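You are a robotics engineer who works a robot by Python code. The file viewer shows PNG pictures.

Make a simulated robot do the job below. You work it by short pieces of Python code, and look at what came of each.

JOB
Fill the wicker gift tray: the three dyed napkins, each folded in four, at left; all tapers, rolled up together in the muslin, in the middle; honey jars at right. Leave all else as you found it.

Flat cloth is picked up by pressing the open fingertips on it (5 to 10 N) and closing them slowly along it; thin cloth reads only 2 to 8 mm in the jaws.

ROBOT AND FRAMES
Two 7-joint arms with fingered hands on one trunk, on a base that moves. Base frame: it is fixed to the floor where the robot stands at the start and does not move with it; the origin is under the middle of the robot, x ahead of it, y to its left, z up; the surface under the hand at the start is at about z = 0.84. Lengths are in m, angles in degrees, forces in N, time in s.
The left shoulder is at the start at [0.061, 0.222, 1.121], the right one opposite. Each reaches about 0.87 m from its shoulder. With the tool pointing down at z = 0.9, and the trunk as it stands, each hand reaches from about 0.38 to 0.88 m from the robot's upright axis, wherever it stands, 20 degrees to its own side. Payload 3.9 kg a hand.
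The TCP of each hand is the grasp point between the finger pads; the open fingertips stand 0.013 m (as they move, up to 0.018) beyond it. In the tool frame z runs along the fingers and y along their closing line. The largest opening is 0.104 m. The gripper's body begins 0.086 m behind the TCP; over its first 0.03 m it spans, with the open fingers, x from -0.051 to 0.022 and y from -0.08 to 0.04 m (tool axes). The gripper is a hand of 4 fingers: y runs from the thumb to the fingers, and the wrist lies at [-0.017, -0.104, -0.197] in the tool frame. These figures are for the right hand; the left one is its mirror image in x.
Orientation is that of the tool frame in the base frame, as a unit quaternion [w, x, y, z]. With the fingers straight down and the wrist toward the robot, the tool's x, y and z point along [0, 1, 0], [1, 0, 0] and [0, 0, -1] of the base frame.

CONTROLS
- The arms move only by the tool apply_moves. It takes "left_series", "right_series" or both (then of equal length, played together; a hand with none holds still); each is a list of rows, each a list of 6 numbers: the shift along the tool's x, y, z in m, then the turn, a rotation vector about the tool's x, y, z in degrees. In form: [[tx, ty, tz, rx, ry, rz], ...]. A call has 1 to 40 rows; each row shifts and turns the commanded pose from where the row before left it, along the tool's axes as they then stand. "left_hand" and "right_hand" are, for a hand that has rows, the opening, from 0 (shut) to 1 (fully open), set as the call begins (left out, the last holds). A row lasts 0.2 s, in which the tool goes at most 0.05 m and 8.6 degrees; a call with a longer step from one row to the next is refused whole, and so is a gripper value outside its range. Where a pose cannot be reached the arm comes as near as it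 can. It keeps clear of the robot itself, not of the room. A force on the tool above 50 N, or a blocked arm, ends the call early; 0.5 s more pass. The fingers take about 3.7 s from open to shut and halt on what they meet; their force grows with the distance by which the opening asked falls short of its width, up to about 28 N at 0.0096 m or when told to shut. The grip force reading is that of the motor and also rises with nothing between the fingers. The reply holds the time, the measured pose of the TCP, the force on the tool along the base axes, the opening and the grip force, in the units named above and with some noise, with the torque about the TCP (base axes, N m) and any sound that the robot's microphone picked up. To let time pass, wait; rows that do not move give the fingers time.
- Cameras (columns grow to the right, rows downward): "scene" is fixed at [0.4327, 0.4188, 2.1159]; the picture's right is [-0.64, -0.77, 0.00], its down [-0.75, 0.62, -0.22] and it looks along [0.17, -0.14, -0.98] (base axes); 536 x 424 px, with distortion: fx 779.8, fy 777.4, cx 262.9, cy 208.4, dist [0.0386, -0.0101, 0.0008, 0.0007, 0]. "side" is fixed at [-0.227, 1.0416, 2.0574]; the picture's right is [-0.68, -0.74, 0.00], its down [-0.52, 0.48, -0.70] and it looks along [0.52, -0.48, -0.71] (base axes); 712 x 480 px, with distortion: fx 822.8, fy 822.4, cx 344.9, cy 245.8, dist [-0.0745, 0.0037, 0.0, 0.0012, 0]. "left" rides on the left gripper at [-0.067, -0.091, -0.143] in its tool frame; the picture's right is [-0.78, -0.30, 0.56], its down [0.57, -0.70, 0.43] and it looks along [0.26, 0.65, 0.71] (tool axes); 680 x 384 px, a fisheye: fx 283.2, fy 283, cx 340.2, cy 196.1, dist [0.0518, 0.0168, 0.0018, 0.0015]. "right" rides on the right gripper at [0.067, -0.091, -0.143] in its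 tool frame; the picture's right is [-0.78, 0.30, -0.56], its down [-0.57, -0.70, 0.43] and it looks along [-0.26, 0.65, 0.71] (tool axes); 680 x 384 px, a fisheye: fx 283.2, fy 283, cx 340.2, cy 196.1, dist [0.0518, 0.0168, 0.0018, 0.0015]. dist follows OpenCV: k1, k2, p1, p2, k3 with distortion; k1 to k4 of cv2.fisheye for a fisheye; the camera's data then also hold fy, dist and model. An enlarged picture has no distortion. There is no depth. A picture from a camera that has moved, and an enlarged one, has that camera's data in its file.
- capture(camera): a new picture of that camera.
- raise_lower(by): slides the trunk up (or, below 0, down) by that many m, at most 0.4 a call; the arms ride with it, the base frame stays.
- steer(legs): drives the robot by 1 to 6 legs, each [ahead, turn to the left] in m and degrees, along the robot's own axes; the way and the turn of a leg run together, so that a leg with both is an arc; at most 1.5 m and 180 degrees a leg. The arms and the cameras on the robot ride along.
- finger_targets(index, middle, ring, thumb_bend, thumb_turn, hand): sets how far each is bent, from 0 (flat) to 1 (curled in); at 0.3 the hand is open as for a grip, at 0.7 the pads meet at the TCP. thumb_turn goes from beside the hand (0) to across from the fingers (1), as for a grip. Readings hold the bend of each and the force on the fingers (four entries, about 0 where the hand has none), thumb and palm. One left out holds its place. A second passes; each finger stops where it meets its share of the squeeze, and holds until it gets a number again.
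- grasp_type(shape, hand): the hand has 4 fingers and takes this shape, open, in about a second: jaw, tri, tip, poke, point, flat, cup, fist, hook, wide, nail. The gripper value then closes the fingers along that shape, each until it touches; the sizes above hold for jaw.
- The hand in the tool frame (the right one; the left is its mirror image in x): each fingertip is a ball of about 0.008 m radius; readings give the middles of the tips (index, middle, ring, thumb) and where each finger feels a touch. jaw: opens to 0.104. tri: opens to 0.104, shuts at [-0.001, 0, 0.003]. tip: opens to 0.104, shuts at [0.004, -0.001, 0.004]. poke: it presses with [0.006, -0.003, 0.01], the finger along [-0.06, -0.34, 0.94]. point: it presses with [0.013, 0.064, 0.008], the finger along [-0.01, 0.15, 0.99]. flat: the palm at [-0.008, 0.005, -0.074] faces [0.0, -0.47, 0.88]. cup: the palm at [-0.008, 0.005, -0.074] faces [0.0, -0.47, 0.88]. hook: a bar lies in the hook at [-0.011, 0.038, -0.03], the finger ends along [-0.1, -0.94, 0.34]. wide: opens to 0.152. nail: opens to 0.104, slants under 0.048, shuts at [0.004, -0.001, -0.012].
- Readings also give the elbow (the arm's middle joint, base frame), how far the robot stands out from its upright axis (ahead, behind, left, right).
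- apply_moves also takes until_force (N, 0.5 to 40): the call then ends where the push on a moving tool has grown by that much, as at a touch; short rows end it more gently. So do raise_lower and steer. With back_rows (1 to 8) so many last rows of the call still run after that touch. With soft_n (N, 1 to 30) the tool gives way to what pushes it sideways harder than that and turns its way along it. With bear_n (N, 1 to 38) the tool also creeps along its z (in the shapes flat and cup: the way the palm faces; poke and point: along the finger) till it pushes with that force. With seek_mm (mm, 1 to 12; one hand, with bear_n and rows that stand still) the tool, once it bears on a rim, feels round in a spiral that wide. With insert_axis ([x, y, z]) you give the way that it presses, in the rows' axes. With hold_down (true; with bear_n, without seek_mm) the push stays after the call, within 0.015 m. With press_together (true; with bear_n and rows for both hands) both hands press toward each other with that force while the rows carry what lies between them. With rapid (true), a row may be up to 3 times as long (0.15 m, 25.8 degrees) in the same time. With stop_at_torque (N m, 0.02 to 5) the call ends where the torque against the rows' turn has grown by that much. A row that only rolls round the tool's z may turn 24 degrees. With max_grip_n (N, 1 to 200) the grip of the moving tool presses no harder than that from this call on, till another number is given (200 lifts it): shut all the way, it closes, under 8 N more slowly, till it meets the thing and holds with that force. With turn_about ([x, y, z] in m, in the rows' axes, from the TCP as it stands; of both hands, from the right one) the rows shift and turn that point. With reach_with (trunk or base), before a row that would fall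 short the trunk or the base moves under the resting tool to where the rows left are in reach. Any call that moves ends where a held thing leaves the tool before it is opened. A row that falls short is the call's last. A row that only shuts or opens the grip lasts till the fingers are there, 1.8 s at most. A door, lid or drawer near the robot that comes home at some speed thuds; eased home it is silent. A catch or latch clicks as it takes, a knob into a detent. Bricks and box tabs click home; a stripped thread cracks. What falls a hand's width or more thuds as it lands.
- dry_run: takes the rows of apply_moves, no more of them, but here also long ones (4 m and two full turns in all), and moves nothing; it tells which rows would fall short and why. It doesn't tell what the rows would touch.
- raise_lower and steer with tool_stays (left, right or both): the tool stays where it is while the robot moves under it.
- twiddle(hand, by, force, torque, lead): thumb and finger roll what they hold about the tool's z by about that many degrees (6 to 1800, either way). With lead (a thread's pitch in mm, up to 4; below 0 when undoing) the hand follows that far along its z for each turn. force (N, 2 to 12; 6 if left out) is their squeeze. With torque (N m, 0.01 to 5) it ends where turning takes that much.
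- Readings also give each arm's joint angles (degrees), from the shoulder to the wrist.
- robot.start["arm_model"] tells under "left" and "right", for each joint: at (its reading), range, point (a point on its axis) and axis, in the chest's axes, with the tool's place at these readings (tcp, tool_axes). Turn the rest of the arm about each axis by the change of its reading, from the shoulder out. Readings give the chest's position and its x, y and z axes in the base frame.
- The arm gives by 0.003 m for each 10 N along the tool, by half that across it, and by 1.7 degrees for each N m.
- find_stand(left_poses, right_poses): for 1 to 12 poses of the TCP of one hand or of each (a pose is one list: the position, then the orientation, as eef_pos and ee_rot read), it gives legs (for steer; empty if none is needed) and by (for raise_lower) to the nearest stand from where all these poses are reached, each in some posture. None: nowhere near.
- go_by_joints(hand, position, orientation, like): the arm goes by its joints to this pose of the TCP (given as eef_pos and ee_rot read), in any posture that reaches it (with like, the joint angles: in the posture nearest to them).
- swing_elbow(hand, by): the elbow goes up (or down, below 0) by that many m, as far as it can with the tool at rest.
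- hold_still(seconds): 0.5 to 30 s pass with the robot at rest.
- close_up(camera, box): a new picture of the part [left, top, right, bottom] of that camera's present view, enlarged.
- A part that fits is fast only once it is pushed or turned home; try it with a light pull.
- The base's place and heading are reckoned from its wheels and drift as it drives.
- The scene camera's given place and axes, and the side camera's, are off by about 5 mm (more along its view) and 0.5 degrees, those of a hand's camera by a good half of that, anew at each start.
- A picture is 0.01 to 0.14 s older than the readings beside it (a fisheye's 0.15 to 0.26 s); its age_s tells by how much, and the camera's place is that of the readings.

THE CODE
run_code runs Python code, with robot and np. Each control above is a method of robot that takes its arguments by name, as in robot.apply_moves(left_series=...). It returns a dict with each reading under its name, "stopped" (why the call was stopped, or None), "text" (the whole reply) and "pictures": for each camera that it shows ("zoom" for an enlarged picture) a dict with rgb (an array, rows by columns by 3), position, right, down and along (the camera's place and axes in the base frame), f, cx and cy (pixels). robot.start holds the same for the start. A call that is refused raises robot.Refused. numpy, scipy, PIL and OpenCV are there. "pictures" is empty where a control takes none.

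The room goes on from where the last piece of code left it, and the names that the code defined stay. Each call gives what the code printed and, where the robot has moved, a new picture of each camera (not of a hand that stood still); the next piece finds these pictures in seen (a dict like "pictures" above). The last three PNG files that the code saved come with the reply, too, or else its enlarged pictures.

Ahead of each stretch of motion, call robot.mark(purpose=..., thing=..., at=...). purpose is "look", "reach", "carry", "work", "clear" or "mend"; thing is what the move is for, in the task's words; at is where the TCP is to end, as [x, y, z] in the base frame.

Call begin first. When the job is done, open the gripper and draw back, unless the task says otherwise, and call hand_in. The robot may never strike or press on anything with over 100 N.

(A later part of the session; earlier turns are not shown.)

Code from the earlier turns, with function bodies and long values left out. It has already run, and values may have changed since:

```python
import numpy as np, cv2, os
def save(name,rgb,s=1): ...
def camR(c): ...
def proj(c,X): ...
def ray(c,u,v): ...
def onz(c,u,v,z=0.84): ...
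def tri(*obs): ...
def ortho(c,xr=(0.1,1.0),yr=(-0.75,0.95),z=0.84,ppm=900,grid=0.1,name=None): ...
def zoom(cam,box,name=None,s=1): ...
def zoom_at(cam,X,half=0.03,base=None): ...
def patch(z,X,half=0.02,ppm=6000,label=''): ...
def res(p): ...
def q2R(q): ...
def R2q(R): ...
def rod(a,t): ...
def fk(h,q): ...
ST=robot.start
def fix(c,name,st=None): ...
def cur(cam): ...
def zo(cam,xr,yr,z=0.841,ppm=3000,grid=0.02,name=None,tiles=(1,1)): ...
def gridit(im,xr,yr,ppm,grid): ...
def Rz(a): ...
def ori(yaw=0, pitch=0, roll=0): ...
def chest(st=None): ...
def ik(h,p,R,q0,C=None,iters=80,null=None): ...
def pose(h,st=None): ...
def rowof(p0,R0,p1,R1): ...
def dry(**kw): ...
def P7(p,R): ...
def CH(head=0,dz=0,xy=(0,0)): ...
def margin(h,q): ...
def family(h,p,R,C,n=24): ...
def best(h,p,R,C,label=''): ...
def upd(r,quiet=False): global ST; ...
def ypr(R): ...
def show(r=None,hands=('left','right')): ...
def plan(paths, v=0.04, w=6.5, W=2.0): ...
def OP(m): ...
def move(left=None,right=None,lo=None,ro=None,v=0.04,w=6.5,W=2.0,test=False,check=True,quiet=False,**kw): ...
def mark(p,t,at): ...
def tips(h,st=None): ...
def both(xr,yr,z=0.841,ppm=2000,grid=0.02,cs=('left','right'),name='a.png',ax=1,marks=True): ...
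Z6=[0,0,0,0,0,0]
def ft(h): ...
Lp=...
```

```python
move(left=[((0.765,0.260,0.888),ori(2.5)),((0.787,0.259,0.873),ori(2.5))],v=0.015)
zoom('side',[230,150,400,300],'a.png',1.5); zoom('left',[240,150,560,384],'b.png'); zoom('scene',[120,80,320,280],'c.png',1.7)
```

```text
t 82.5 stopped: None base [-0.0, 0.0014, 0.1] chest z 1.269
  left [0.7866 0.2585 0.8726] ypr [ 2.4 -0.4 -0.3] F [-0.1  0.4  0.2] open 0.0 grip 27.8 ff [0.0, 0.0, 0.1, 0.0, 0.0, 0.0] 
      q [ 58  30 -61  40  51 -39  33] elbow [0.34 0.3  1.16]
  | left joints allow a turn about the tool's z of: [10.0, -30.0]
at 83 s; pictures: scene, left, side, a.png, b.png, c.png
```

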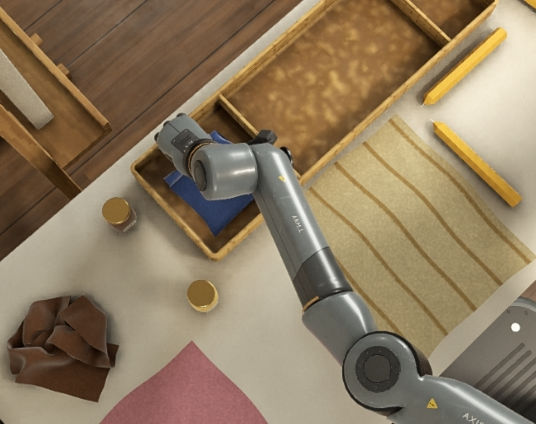

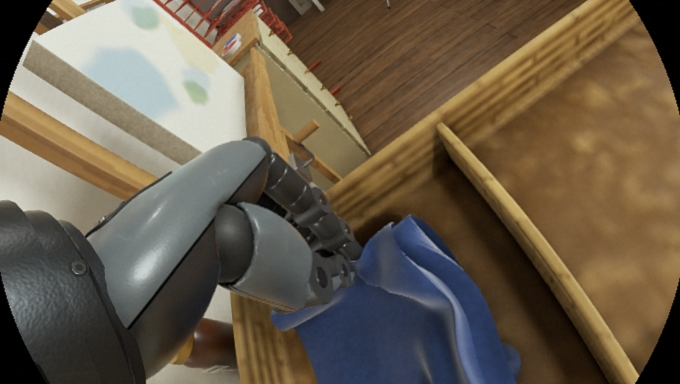

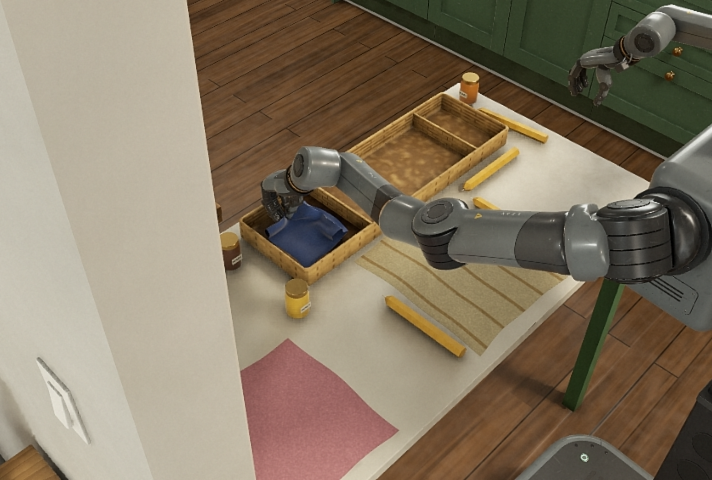

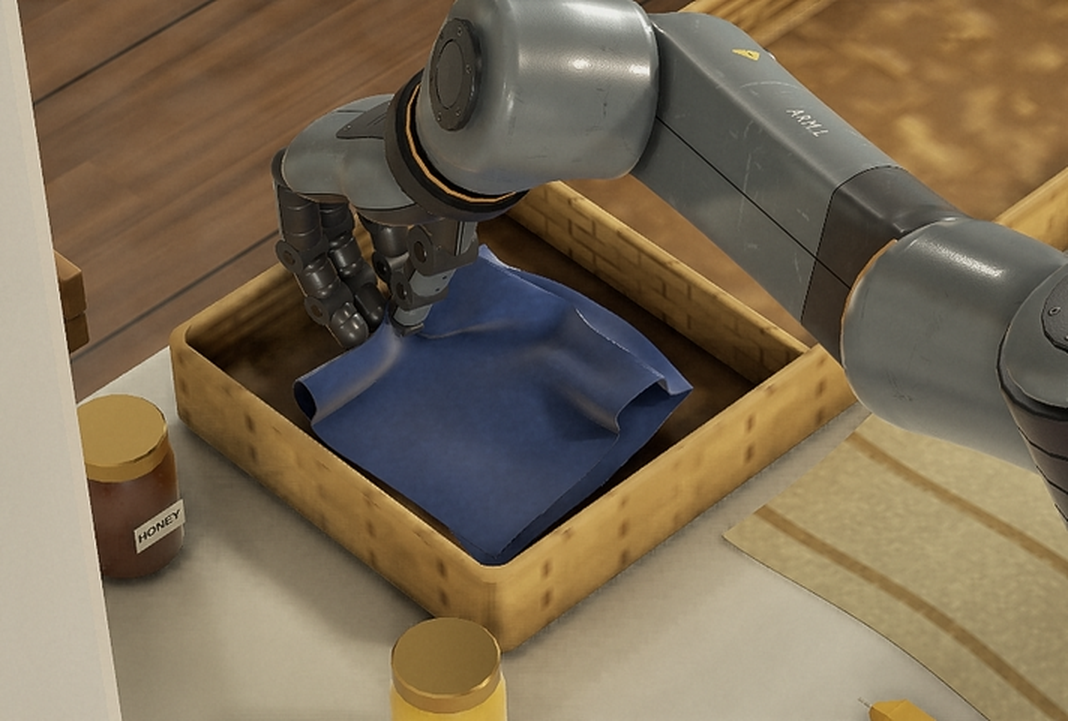

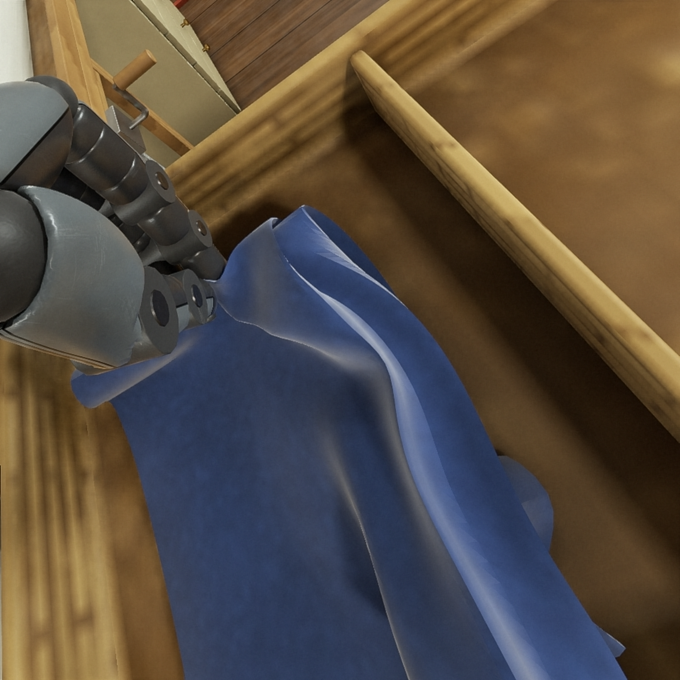

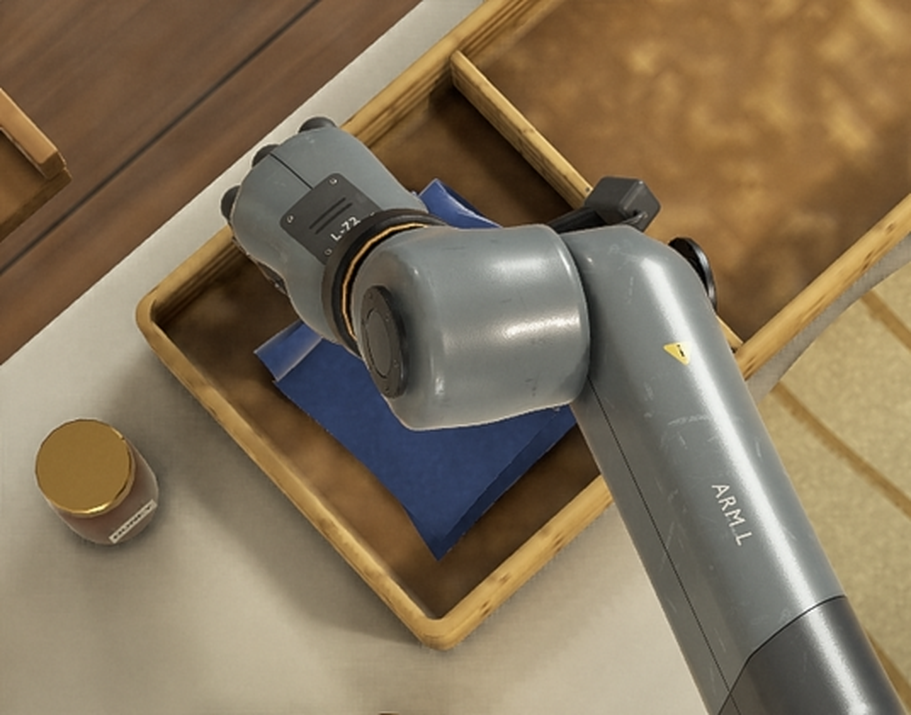

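```python
zoom('side',[300,195,360,255],'a.png',1.5); zoom('left',[420,280,560,384],'b.png'); 
zo('left',(0.62,0.84),(0.15,0.37),z=0.85,ppm=3500,name='c.png')
```

```text
at 83 s; pictures: a.png, b.png, c.png
```

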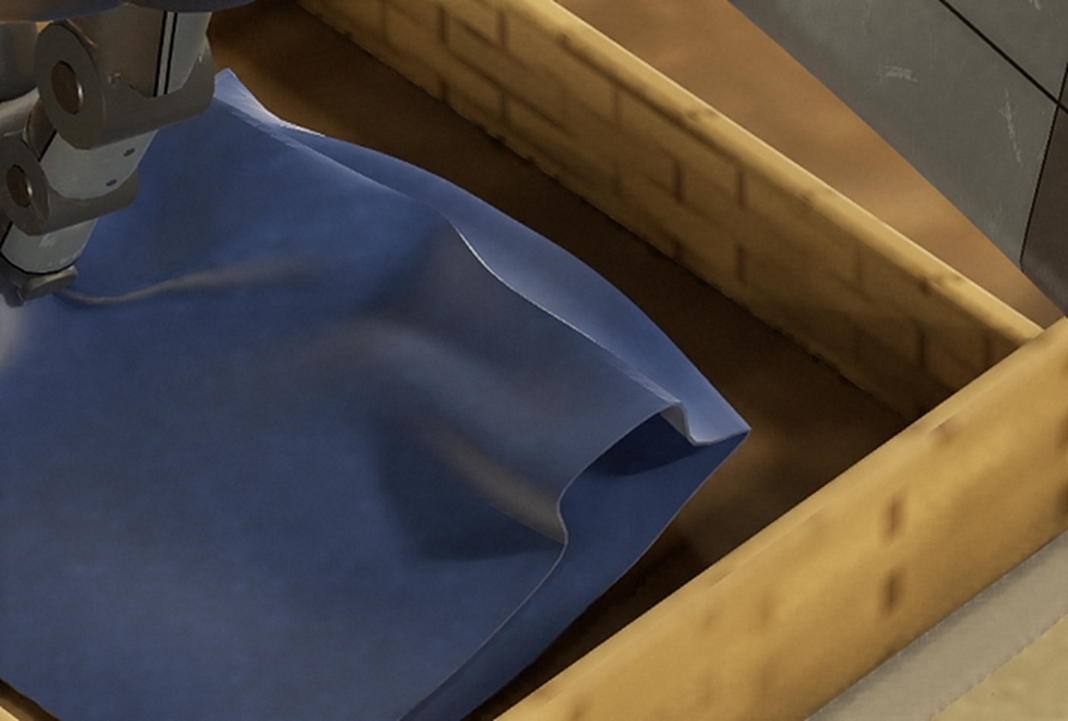

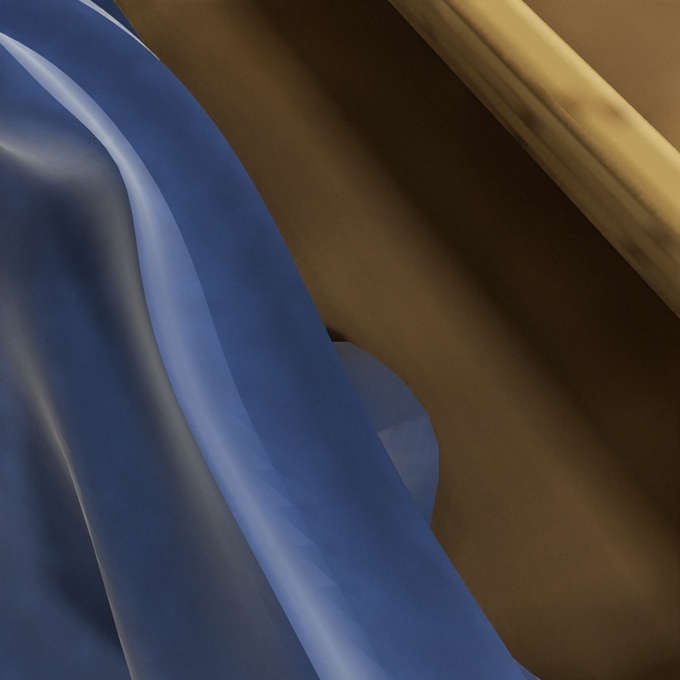

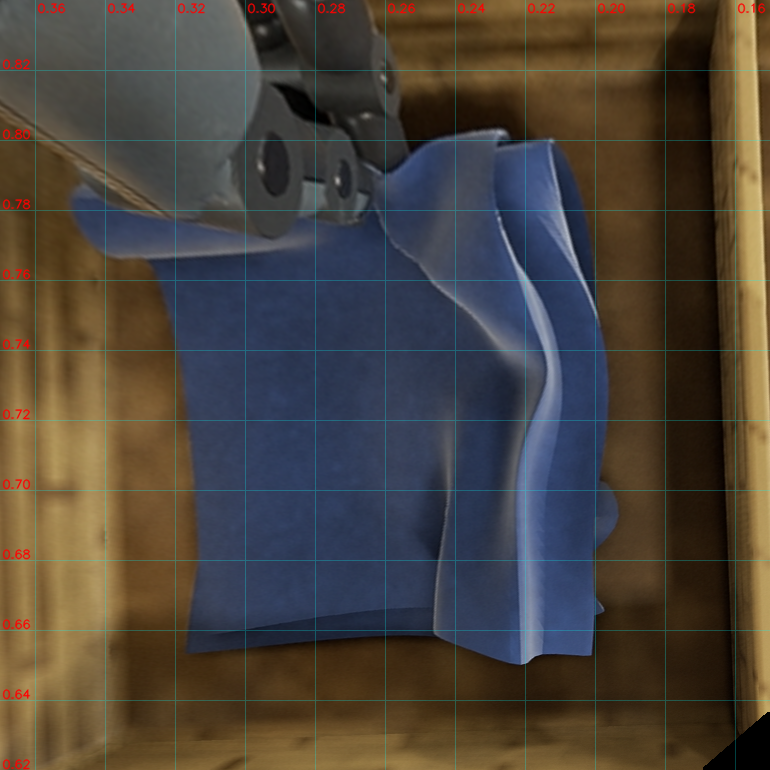

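```python
mark('clear','blue napkin',(0.66,0.36,1.02))
upd(robot.apply_moves(left_series=[Z6]*4,left_hand=OP(0.018)),True)
move(left=[((0.785,0.259,0.91),ori(2.5),0.02),((0.74,0.28,0.98),ori(2.5)),((0.56,0.42,1.03),ori(0))])
zoom('side',[230,170,400,300],'a.png',1.5); zo('scene',(0.61,0.85),(0.14,0.38),z=0.855,ppm=3500,name='c.png')
```

```text
t 87.2 stopped: None base [-0.0, 0.0014, 0.1] chest z 1.2699
  left [0.5607 0.4203 1.03  ] ypr [ 0.2  0.  -0.2] F [-0.2  0.   0.2] open 0.0174 grip 0.0 ff [0.0, 0.1, 0.0, 0.0, 0.1, 0.0] 
      q [ 26 100 -42 115  68 -39  42] elbow [0.12 0.51 1.32]
  | left joints allow a turn about the tool's z of: [190.0, -140.0]
at 87 s; pictures: scene, left, side, a.png, c.png
```

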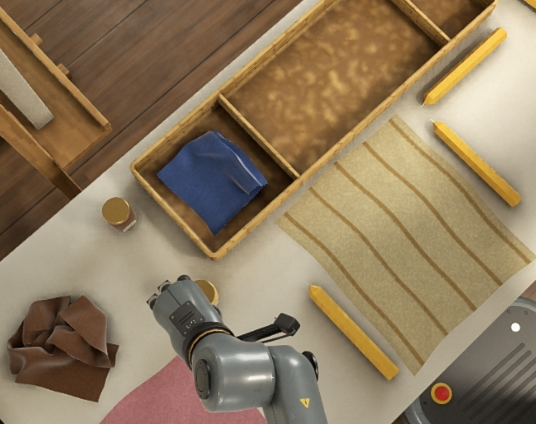

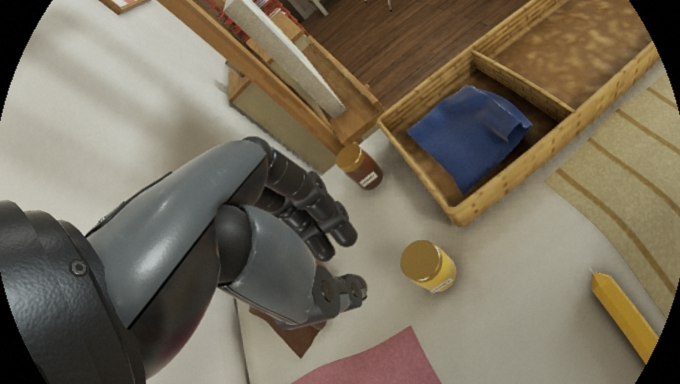

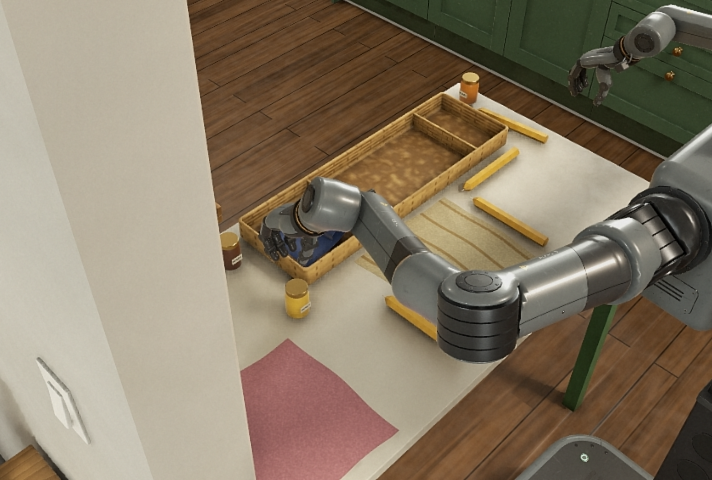

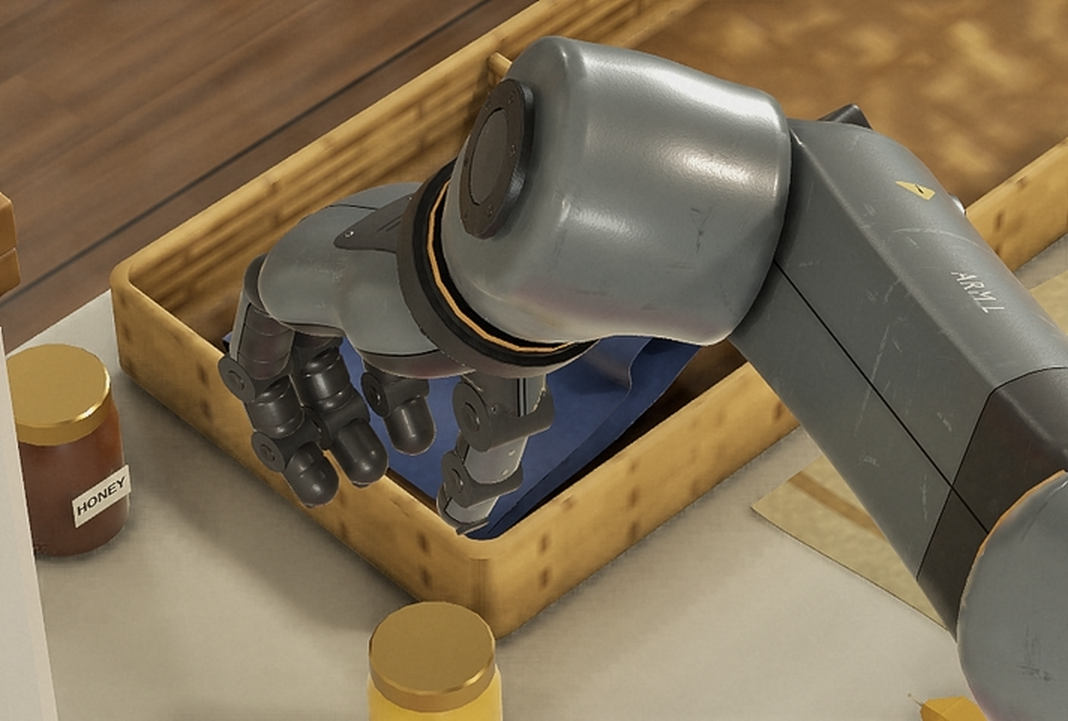

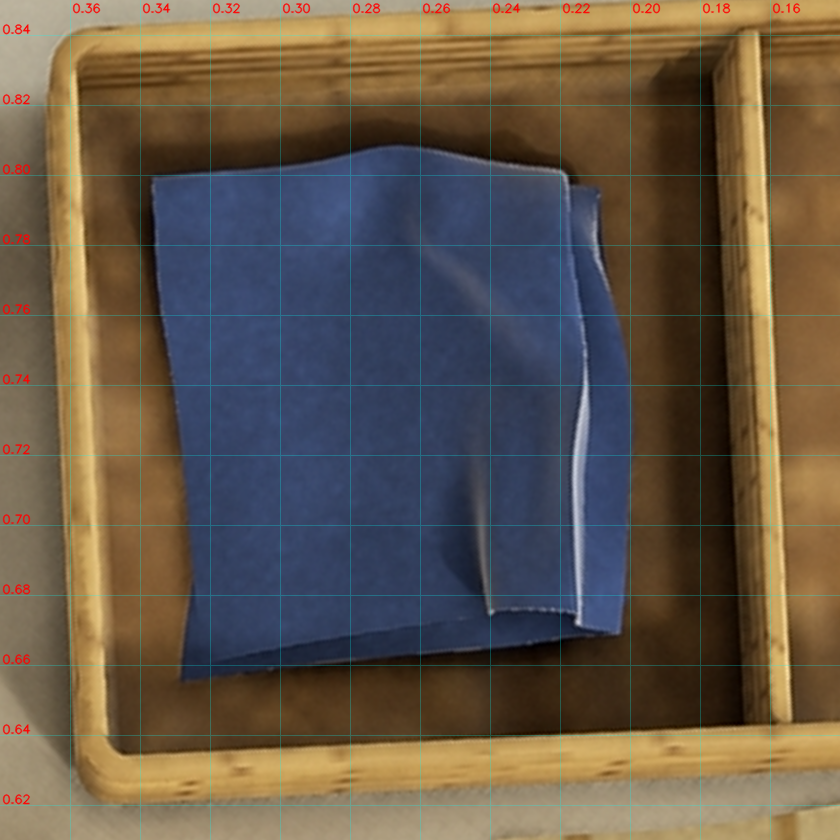

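```python
zl=fix(zoom('left',[400,75,545,200],'a.png',1.5),'left')
zs=fix(zoom('scene',[150,120,275,245],'b.png',2),'scene')
zoom('right',[20,0,140,60],'c.png')
print(zl['rgb'].shape,zs['rgb'].shape)
```

```text
(680, 680, 3) (421, 536, 3)
at 87 s; pictures: a.png, b.png, c.png
```

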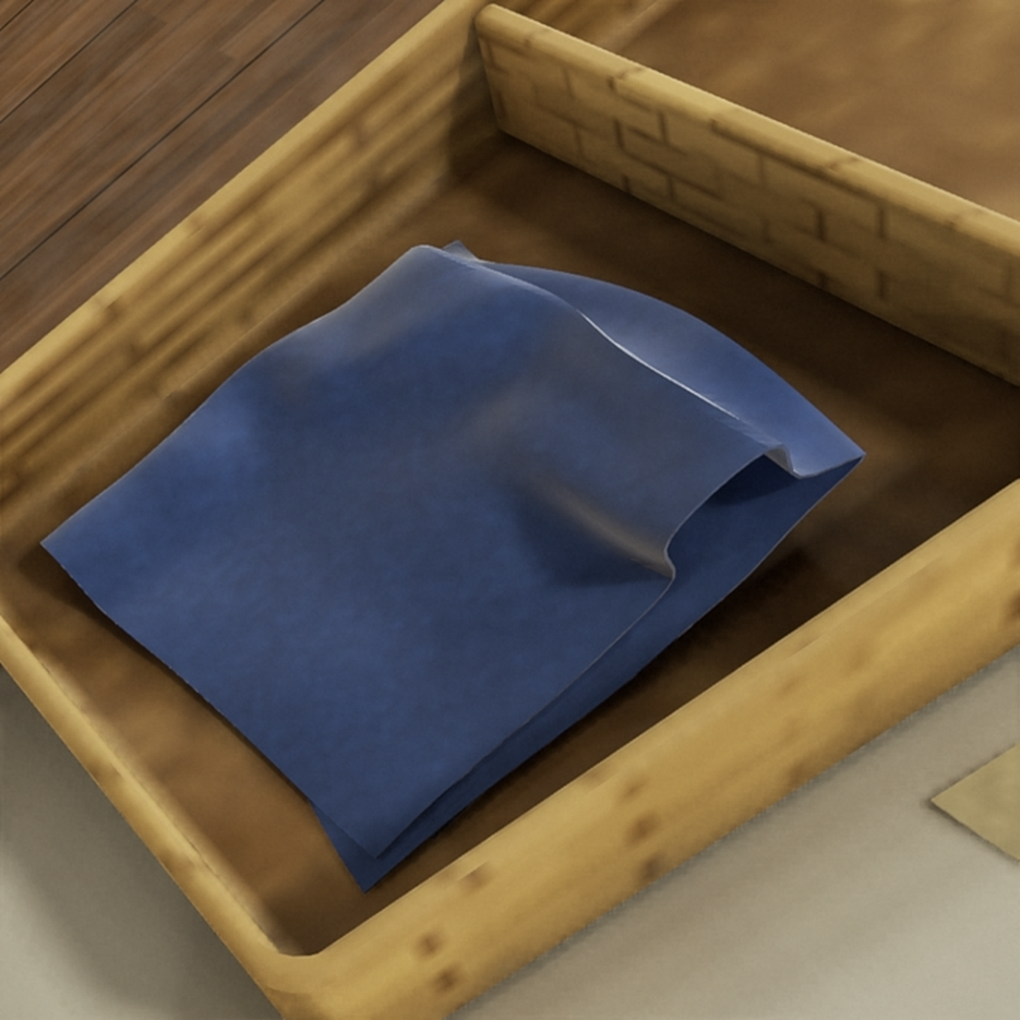

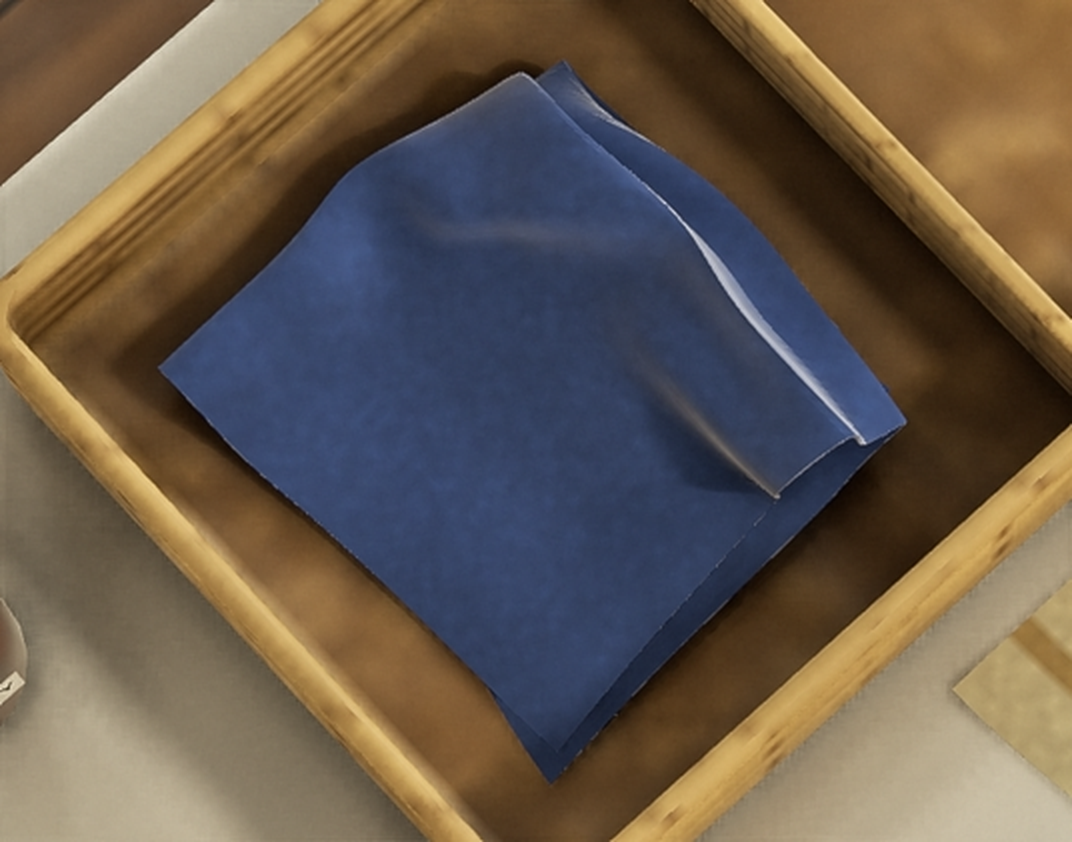

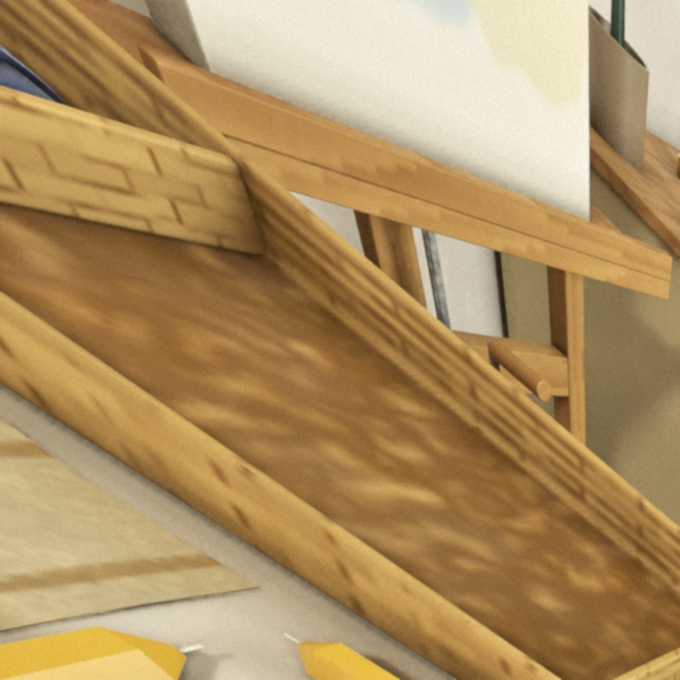

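```python
for nm,a,b in [('NR',(863,456),(905,425)),('NL',(365,890),(553,783)),('NLtop',(377,858),(562,752)),('FL',(41,543),(160,369)),('FR',(461,241),(564,61)),('arch',(775,447),(857,437)),('muslin',(930,802),(953,689))]:
    print(nm,*tri((zl,a[0]/1.5,a[1]/1.5),(zs,b[0]/2,b[1]/2)))
```

```text
NR [0.6633 0.2014 0.864 ] [0.0052, 0.0052]
NL [0.6604 0.3223 0.8219] [0.0032, 0.0032]
NLtop [0.6643 0.3158 0.825 ] [0.0032, 0.0032]
FL [0.802  0.3318 0.8419] [0.0038, 0.0038]
FR [0.7958 0.2022 0.8468] [0.0056, 0.0056]
arch [0.6667 0.2152 0.8781] [0.0043, 0.0043]
muslin [0.6103 0.2302 0.8271] [0.005, 0.005]
at 87 s; pictures: none, as the robot has not moved
```

```python
mark('mend','blue napkin',(0.778,0.232,0.86))
upd(robot.grasp_type(shape='tip',hand='left')); print(ST['left_fingertips'],ST['left_bend'])
for yw in(-40,-25):
    move(left=[((0.70,0.29,0.99),ori(yw)),((0.778,0.232,0.93),ori(yw)),((0.778,0.232,0.858),ori(yw))],test=True)
zoom('side',[240,160,350,260],'a.png',1.3)
```

```text
t 88.1 stopped: None base [-0.0, 0.0014, 0.1] chest z 1.2699
  left [0.5609 0.4205 1.03  ] ypr [ 0.3  0.1 -0.1] F [-0.1  0.   0.2] open 0.0921 grip 0.3 ff [0.0, 0.0, 0.1, 0.0, 0.0, 0.1] 
      q [ 26 100 -42 115  68 -39  42] elbow [0.12 0.51 1.32]
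  right [ 0.5499 -0.4246  0.9805] ypr [-0.2 -0.  -0.3] F [-0.2  0.2  0.2] open 0.0387 grip 0.0 ff [0.0, 0.0, 0.1, 0.0, 0.0, 0.0] 
      q [   6   83  -14   93 -103   46 -171] elbow [ 0.11 -0.51  1.23]
[[-0.0123, 0.0572, 0.0033], [0.0113, -0.0023, -0.043], [0.0303, -0.0073, -0.0505], [0.0003, -0.0593, 0.0009]] [0.32, 0.91, 0.93, 0.35, 0.98]
13 rows; left hand would fall short: row 11, 12, 13 (row 11: the arm is stretched; short by 0.02 m and 0.0 degrees; the last pose is in reach with the trunk moved by -0.1 m; with reach_with the robot looks for a place from which the rows are in reach)
12 rows; every row is in reach
at 89 s; pictures: scene, left, side, a.png
```

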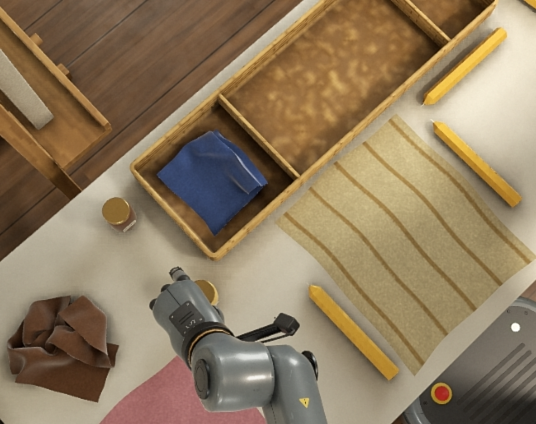

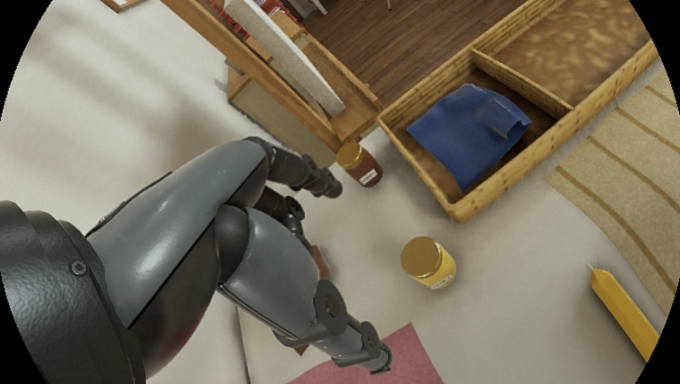

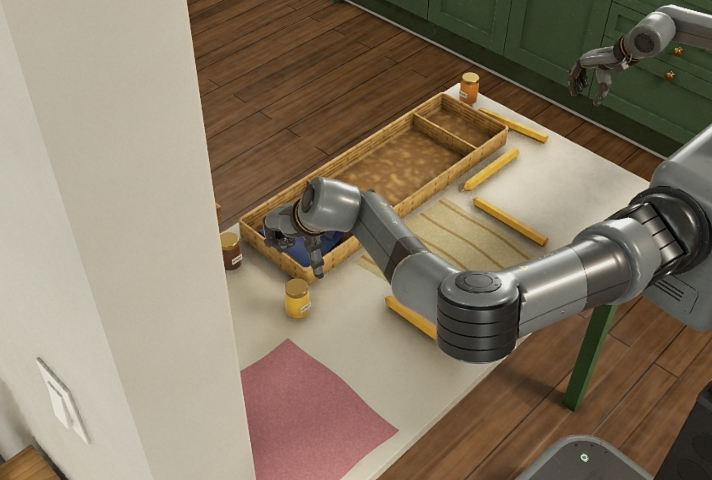

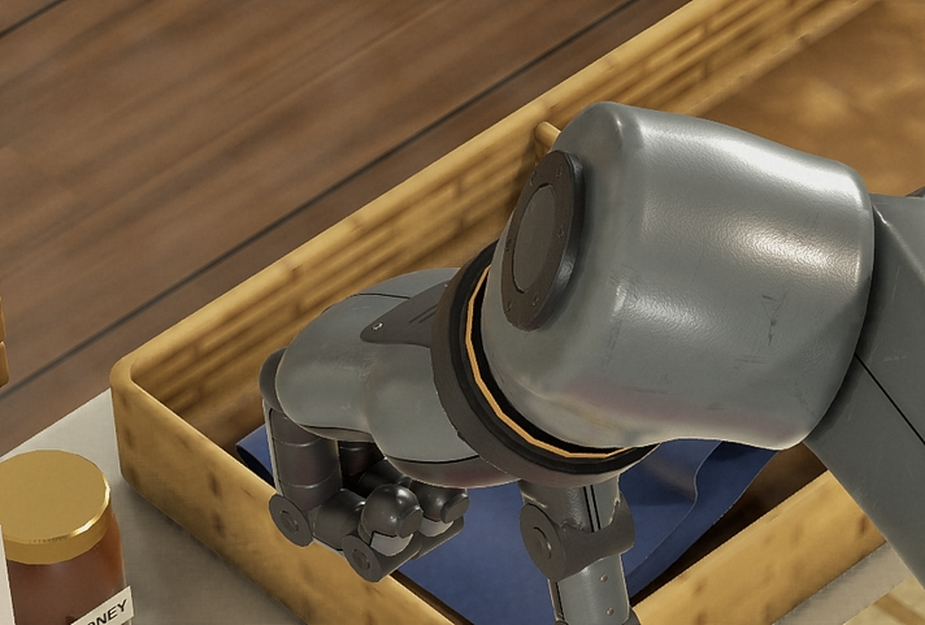

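```python
upd(robot.raise_lower(by=-0.09,tool_stays='right'),True)
move(left=[((0.66,0.32,0.97),ori(-25)),((0.75,0.25,0.94),ori(-40)),((0.776,0.233,0.905),ori(-40))],lo=0.03)
print(ST['left_fingertips'])
both((0.66,0.86),(0.14,0.36),z=0.888,ppm=3300,cs=('left','scene'))
```

```text
t 96.6 stopped: None base [-0.0, 0.0014, 0.1] chest z 1.1792
  left [0.7749 0.2305 0.9038] ypr [-40.3  -0.   -0.3] F [0.  0.3 0.2] open 0.0303 grip 0.1 ff [0.0, 0.0, 0.0, 0.0, 0.1, 0.0] 
      q [ 67  37 -49  44  86 -58 -30] elbow [0.35 0.32 1.13]
  | left joints allow a turn about the tool's z of: [0.0, -100.0]
[[-0.0083, 0.0213, 0.004], [0.0113, -0.0036, -0.0461], [0.0303, -0.0071, -0.0543], [0.0, -0.0245, 0.0033]]
at 97 s; pictures: scene, left, side, a.png
```

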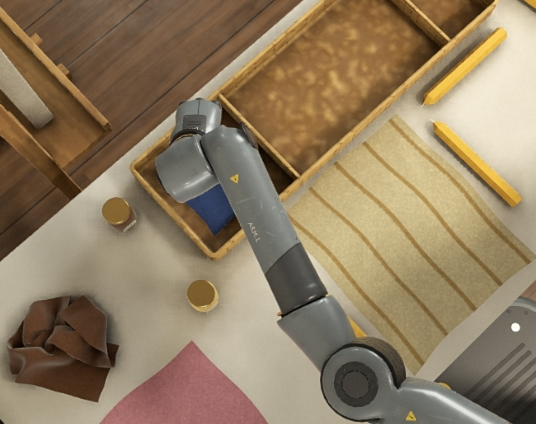

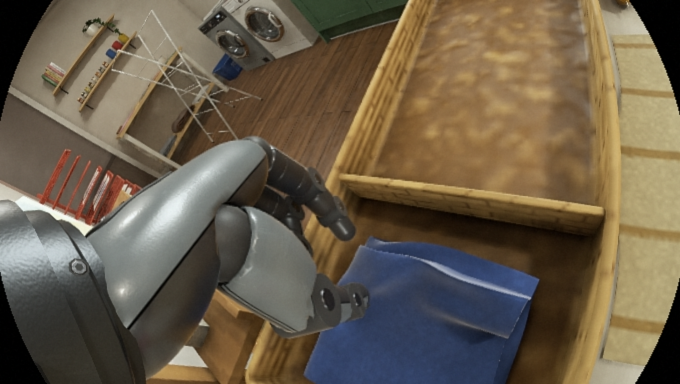

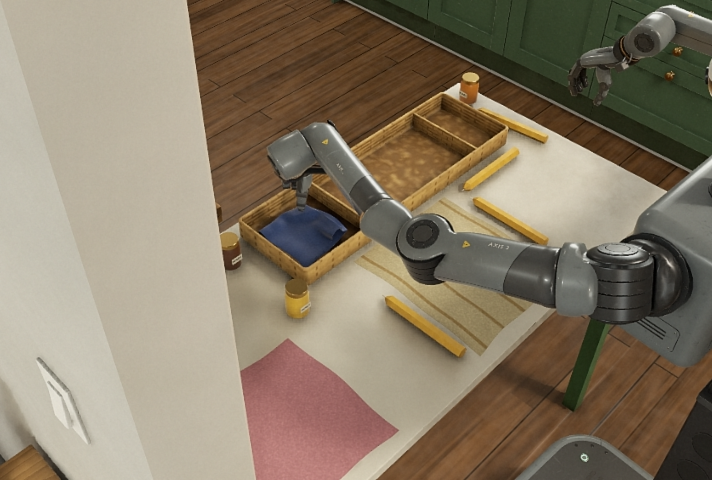

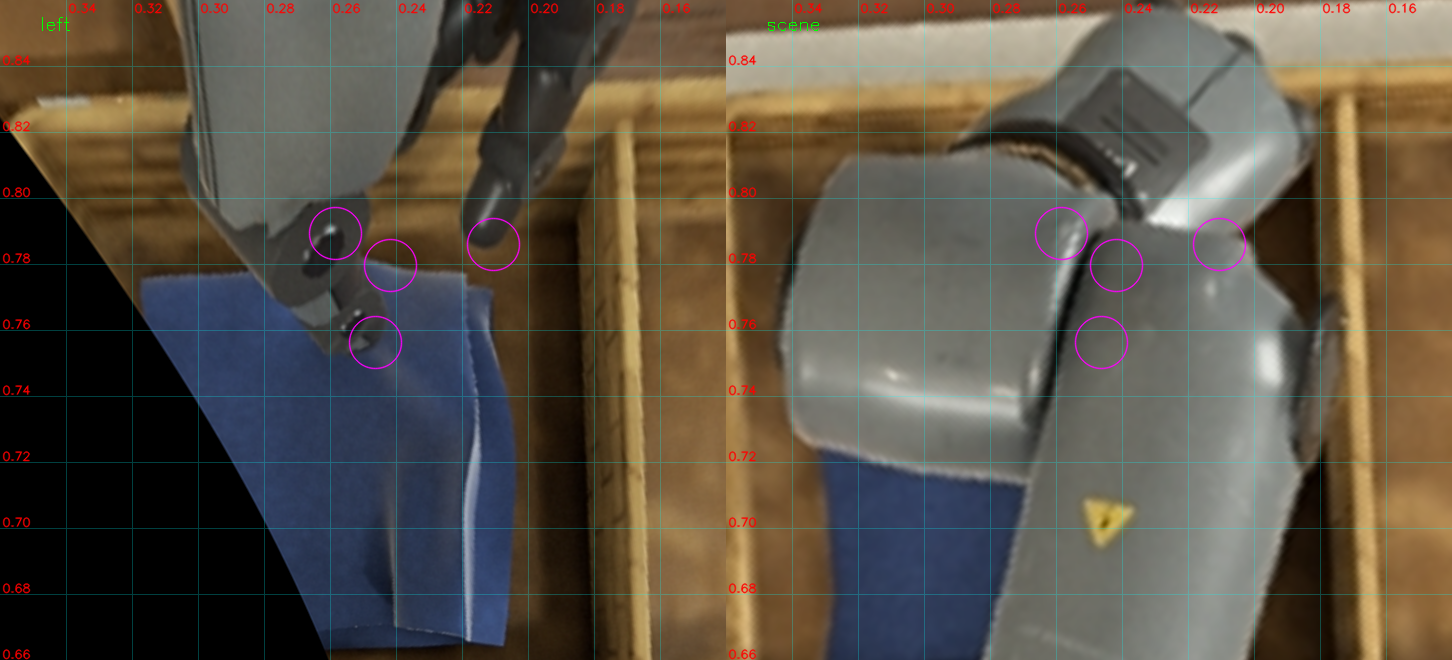

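```python
move(left=[((0.773,0.237,0.868),ori(-40,-0.5))],v=0.014,until_force=5)
r=upd(robot.apply_moves(left_series=[Z6]*6,bear_n=7)); ft('left')
zoom('left',[280,170,500,384],'b.png'); zoom('side',[255,170,360,270],'a.png',1.3)
```

```text
t 98.6 stopped: None base [-0.0, 0.0014, 0.1] chest z 1.1792
  left [0.773  0.2379 0.8685] ypr [-40.2  -0.1  -0. ] F [-0.4  0.2  0.4] open 0.0303 grip 0.1 ff [0.0, 0.0, 0.0, 0.1, 0.0, 0.0] 
      q [ 66  34 -48  39  86 -55 -34] elbow [0.36 0.31 1.12]
  | left joints allow a turn about the tool's z of: [0.0, -100.0]
t 100.4 stopped: None base [-0.0, 0.0014, 0.1] chest z 1.1794
  left [0.7735 0.2373 0.858 ] ypr [-40.1  -0.7  -0.1] F [0.1 1.  6.3] open 0.0291 grip 0.0 ff [0.0, 0.0, 0.1, 0.0, 0.0, 0.0] 
      q [ 65  32 -47  36  86 -54 -37] elbow [0.36 0.3  1.11]
  right [ 0.5491 -0.4249  0.9808] ypr [-0.2 -0.  -0.3] F [-0.1  0.3  0.1] open 0.0387 grip 0.1 ff [0.0, 0.0, 0.0, 0.1, 0.0, 0.0] 
      q [   6   92   -7   95  -94   52 -172] elbow [ 0.11 -0.51  1.19]
  | left joints allow a turn about the tool's z of: [0.0, -100.0]
left F [0.1 1.  6.3] T [-0.16 -0.09 -0.01] cop(tool x,y) [-0.0102  0.0272] touch None [0.0, 0.0, 0.1, 0.0, 0.0, 0.0]
at 100 s; pictures: scene, left, side, b.png, a.png
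```

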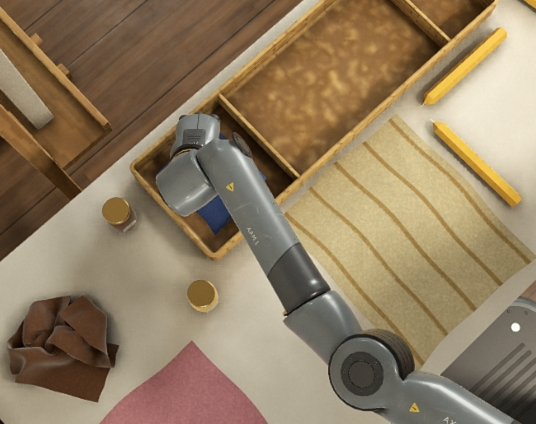

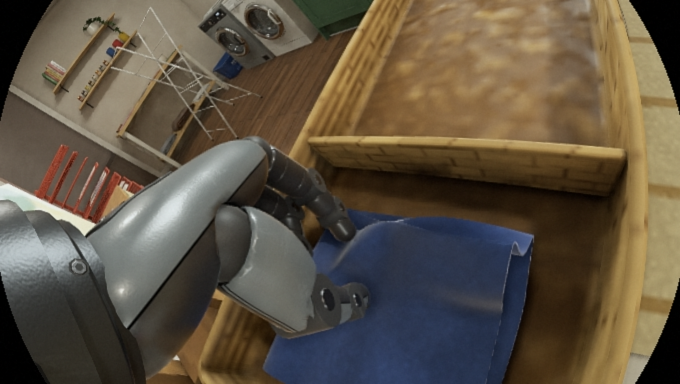

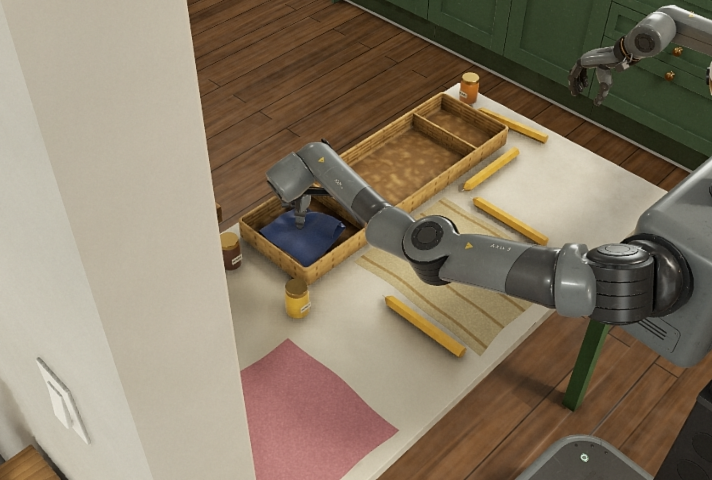

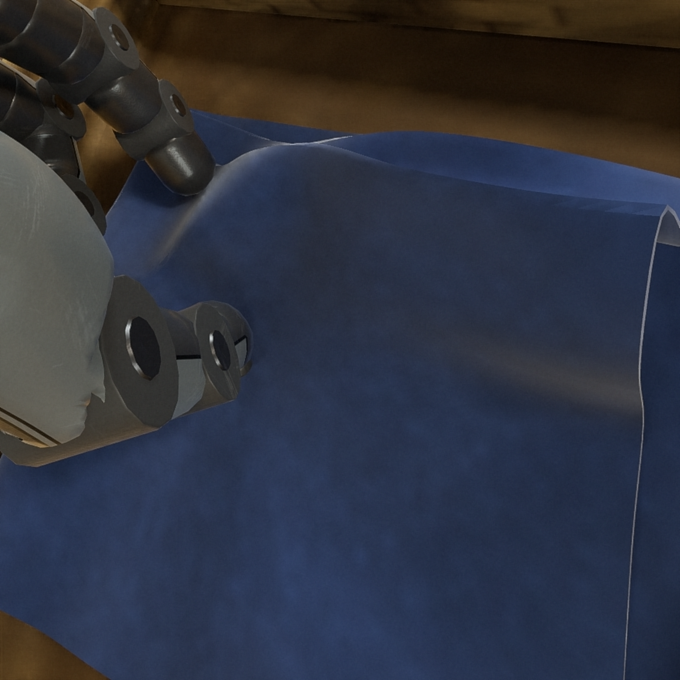

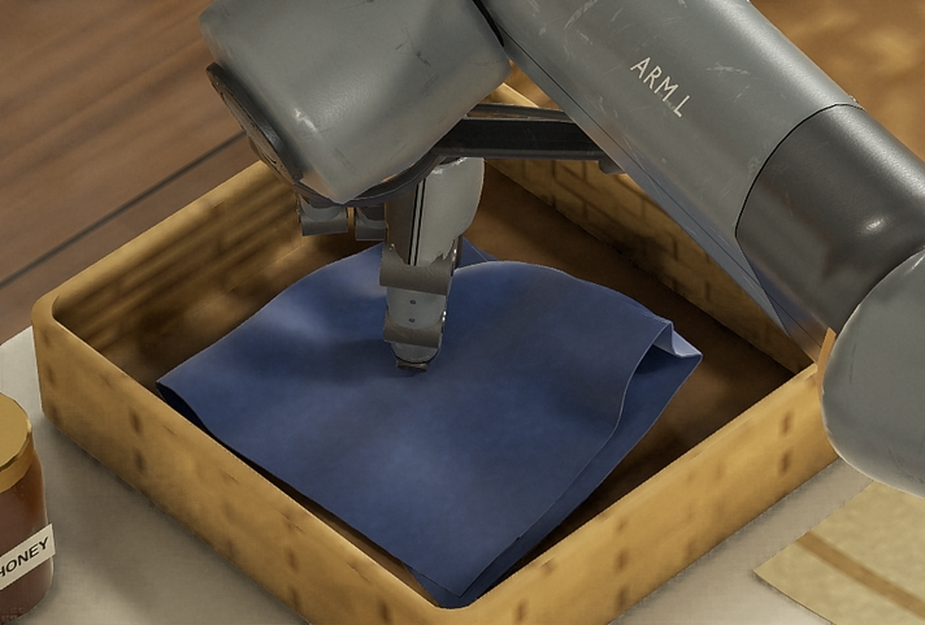

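```python
def cop(h):
    F=np.array(ST[h+'_contact_force']);T=np.array(ST[h+'_torque']); p,R=pose(h); Ft=R.T@F; Tt=R.T@T
    return Tt[0]/Ft[2] if abs(Ft[2])>2 else None
def balance(hs,bear=8,tgt=-0.006,tol=0.012,n=3):
    for i in range(n):
        rows={};need=False
        for h in hs:
            c=cop(h); half=(ST[h+'_opening']+0.017)/2; d=0
            if c is None: need=True
            elif abs(c-tgt)>tol:
                d=-(c-tgt)*8*1.7*(1.0 if abs(c)<0.75*half else 2.0); d=float(np.clip(d,-1.2,1.2)); need=True
            rows[h+'_series']=[[0,0,0,d,0,0],Z6,Z6]
        if not need: break
        upd(robot.apply_moves(**rows,bear_n=bear),True)
    for h in hs: ft(h)
def pinch(hs,bear=8,n=6):
    a={}
    for h in hs: a[h+'_series']=[Z6]*n; a[h+'_hand']=0
    upd(robot.apply_moves(**a,bear_n=bear),True); show(None,hs)
    for h in hs: print(ST[h+'_fingertips'])
balance(['left']); pinch(['left'])
zoom('left',[280,170,500,384],'b.png')
move(left=[((0.768,0.24,0.90),ori(-40),0.015)]); print(ST['left_fingertips'])
zoom('side',[255,150,380,270],'a.png',1.3); zoom('left',[280,170,560,384],'c.png')
```

```text
left F [0.3 0.5 7.7] T [-0.02  0.01 -0.03] cop(tool x,y) [-0.0031  0.0007] touch None [0.0, 0.0, 0.0, 0.0, 0.0, 0.0]
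t 105.4 stopped: None base [-0.0, 0.0014, 0.1] chest z 1.1793
  left [0.7741 0.2364 0.8508] ypr [-40.1  -3.3   0.1] F [ 0.4 -0.9  6.1] open 0.0057 grip 27.5 ff [0.0, 0.1, 0.0, 0.1, 0.0, 0.1] 
      q [ 63  34 -46  40  87 -51 -37] elbow [0.35 0.31 1.1 ]
  | left joints allow a turn about the tool's z of: [0.0, -100.0]
[[-0.007, -0.0034, -0.0021], [0.0115, -0.0021, -0.0582], [0.0301, -0.005, -0.0642], [0.0076, 0.002, -0.0029]]
t 107.5 stopped: stopped in row 5 (left hand): the held thing left the tool; the commanded pose is now the measured one base [-0.0, 0.0014, 0.1] chest z 1.1792
  left [0.7683 0.2401 0.8907] ypr [-40.1  -0.2   0.2] F [0.  0.1 0.1] open 0.0 grip 0.0 ff [0.0, 0.1, 0.0, 0.0, 0.0, 0.0] 
      q [ 64  38 -47  47  84 -57 -29] elbow [0.35 0.33 1.12]
  | left joints allow a turn about the tool's z of: [10.0, -110.0]
  | stopped in row 5 (left hand): the held thing left the tool; the commanded pose is now the measured one
[[-0.0065, -0.0042, 0.0011], [0.0104, -0.0032, -0.0471], [0.0301, -0.0064, -0.0553], [0.0042, 0.002, -0.0013]]
at 109 s; pictures: scene, left, side, b.png, a.png, c.png
```

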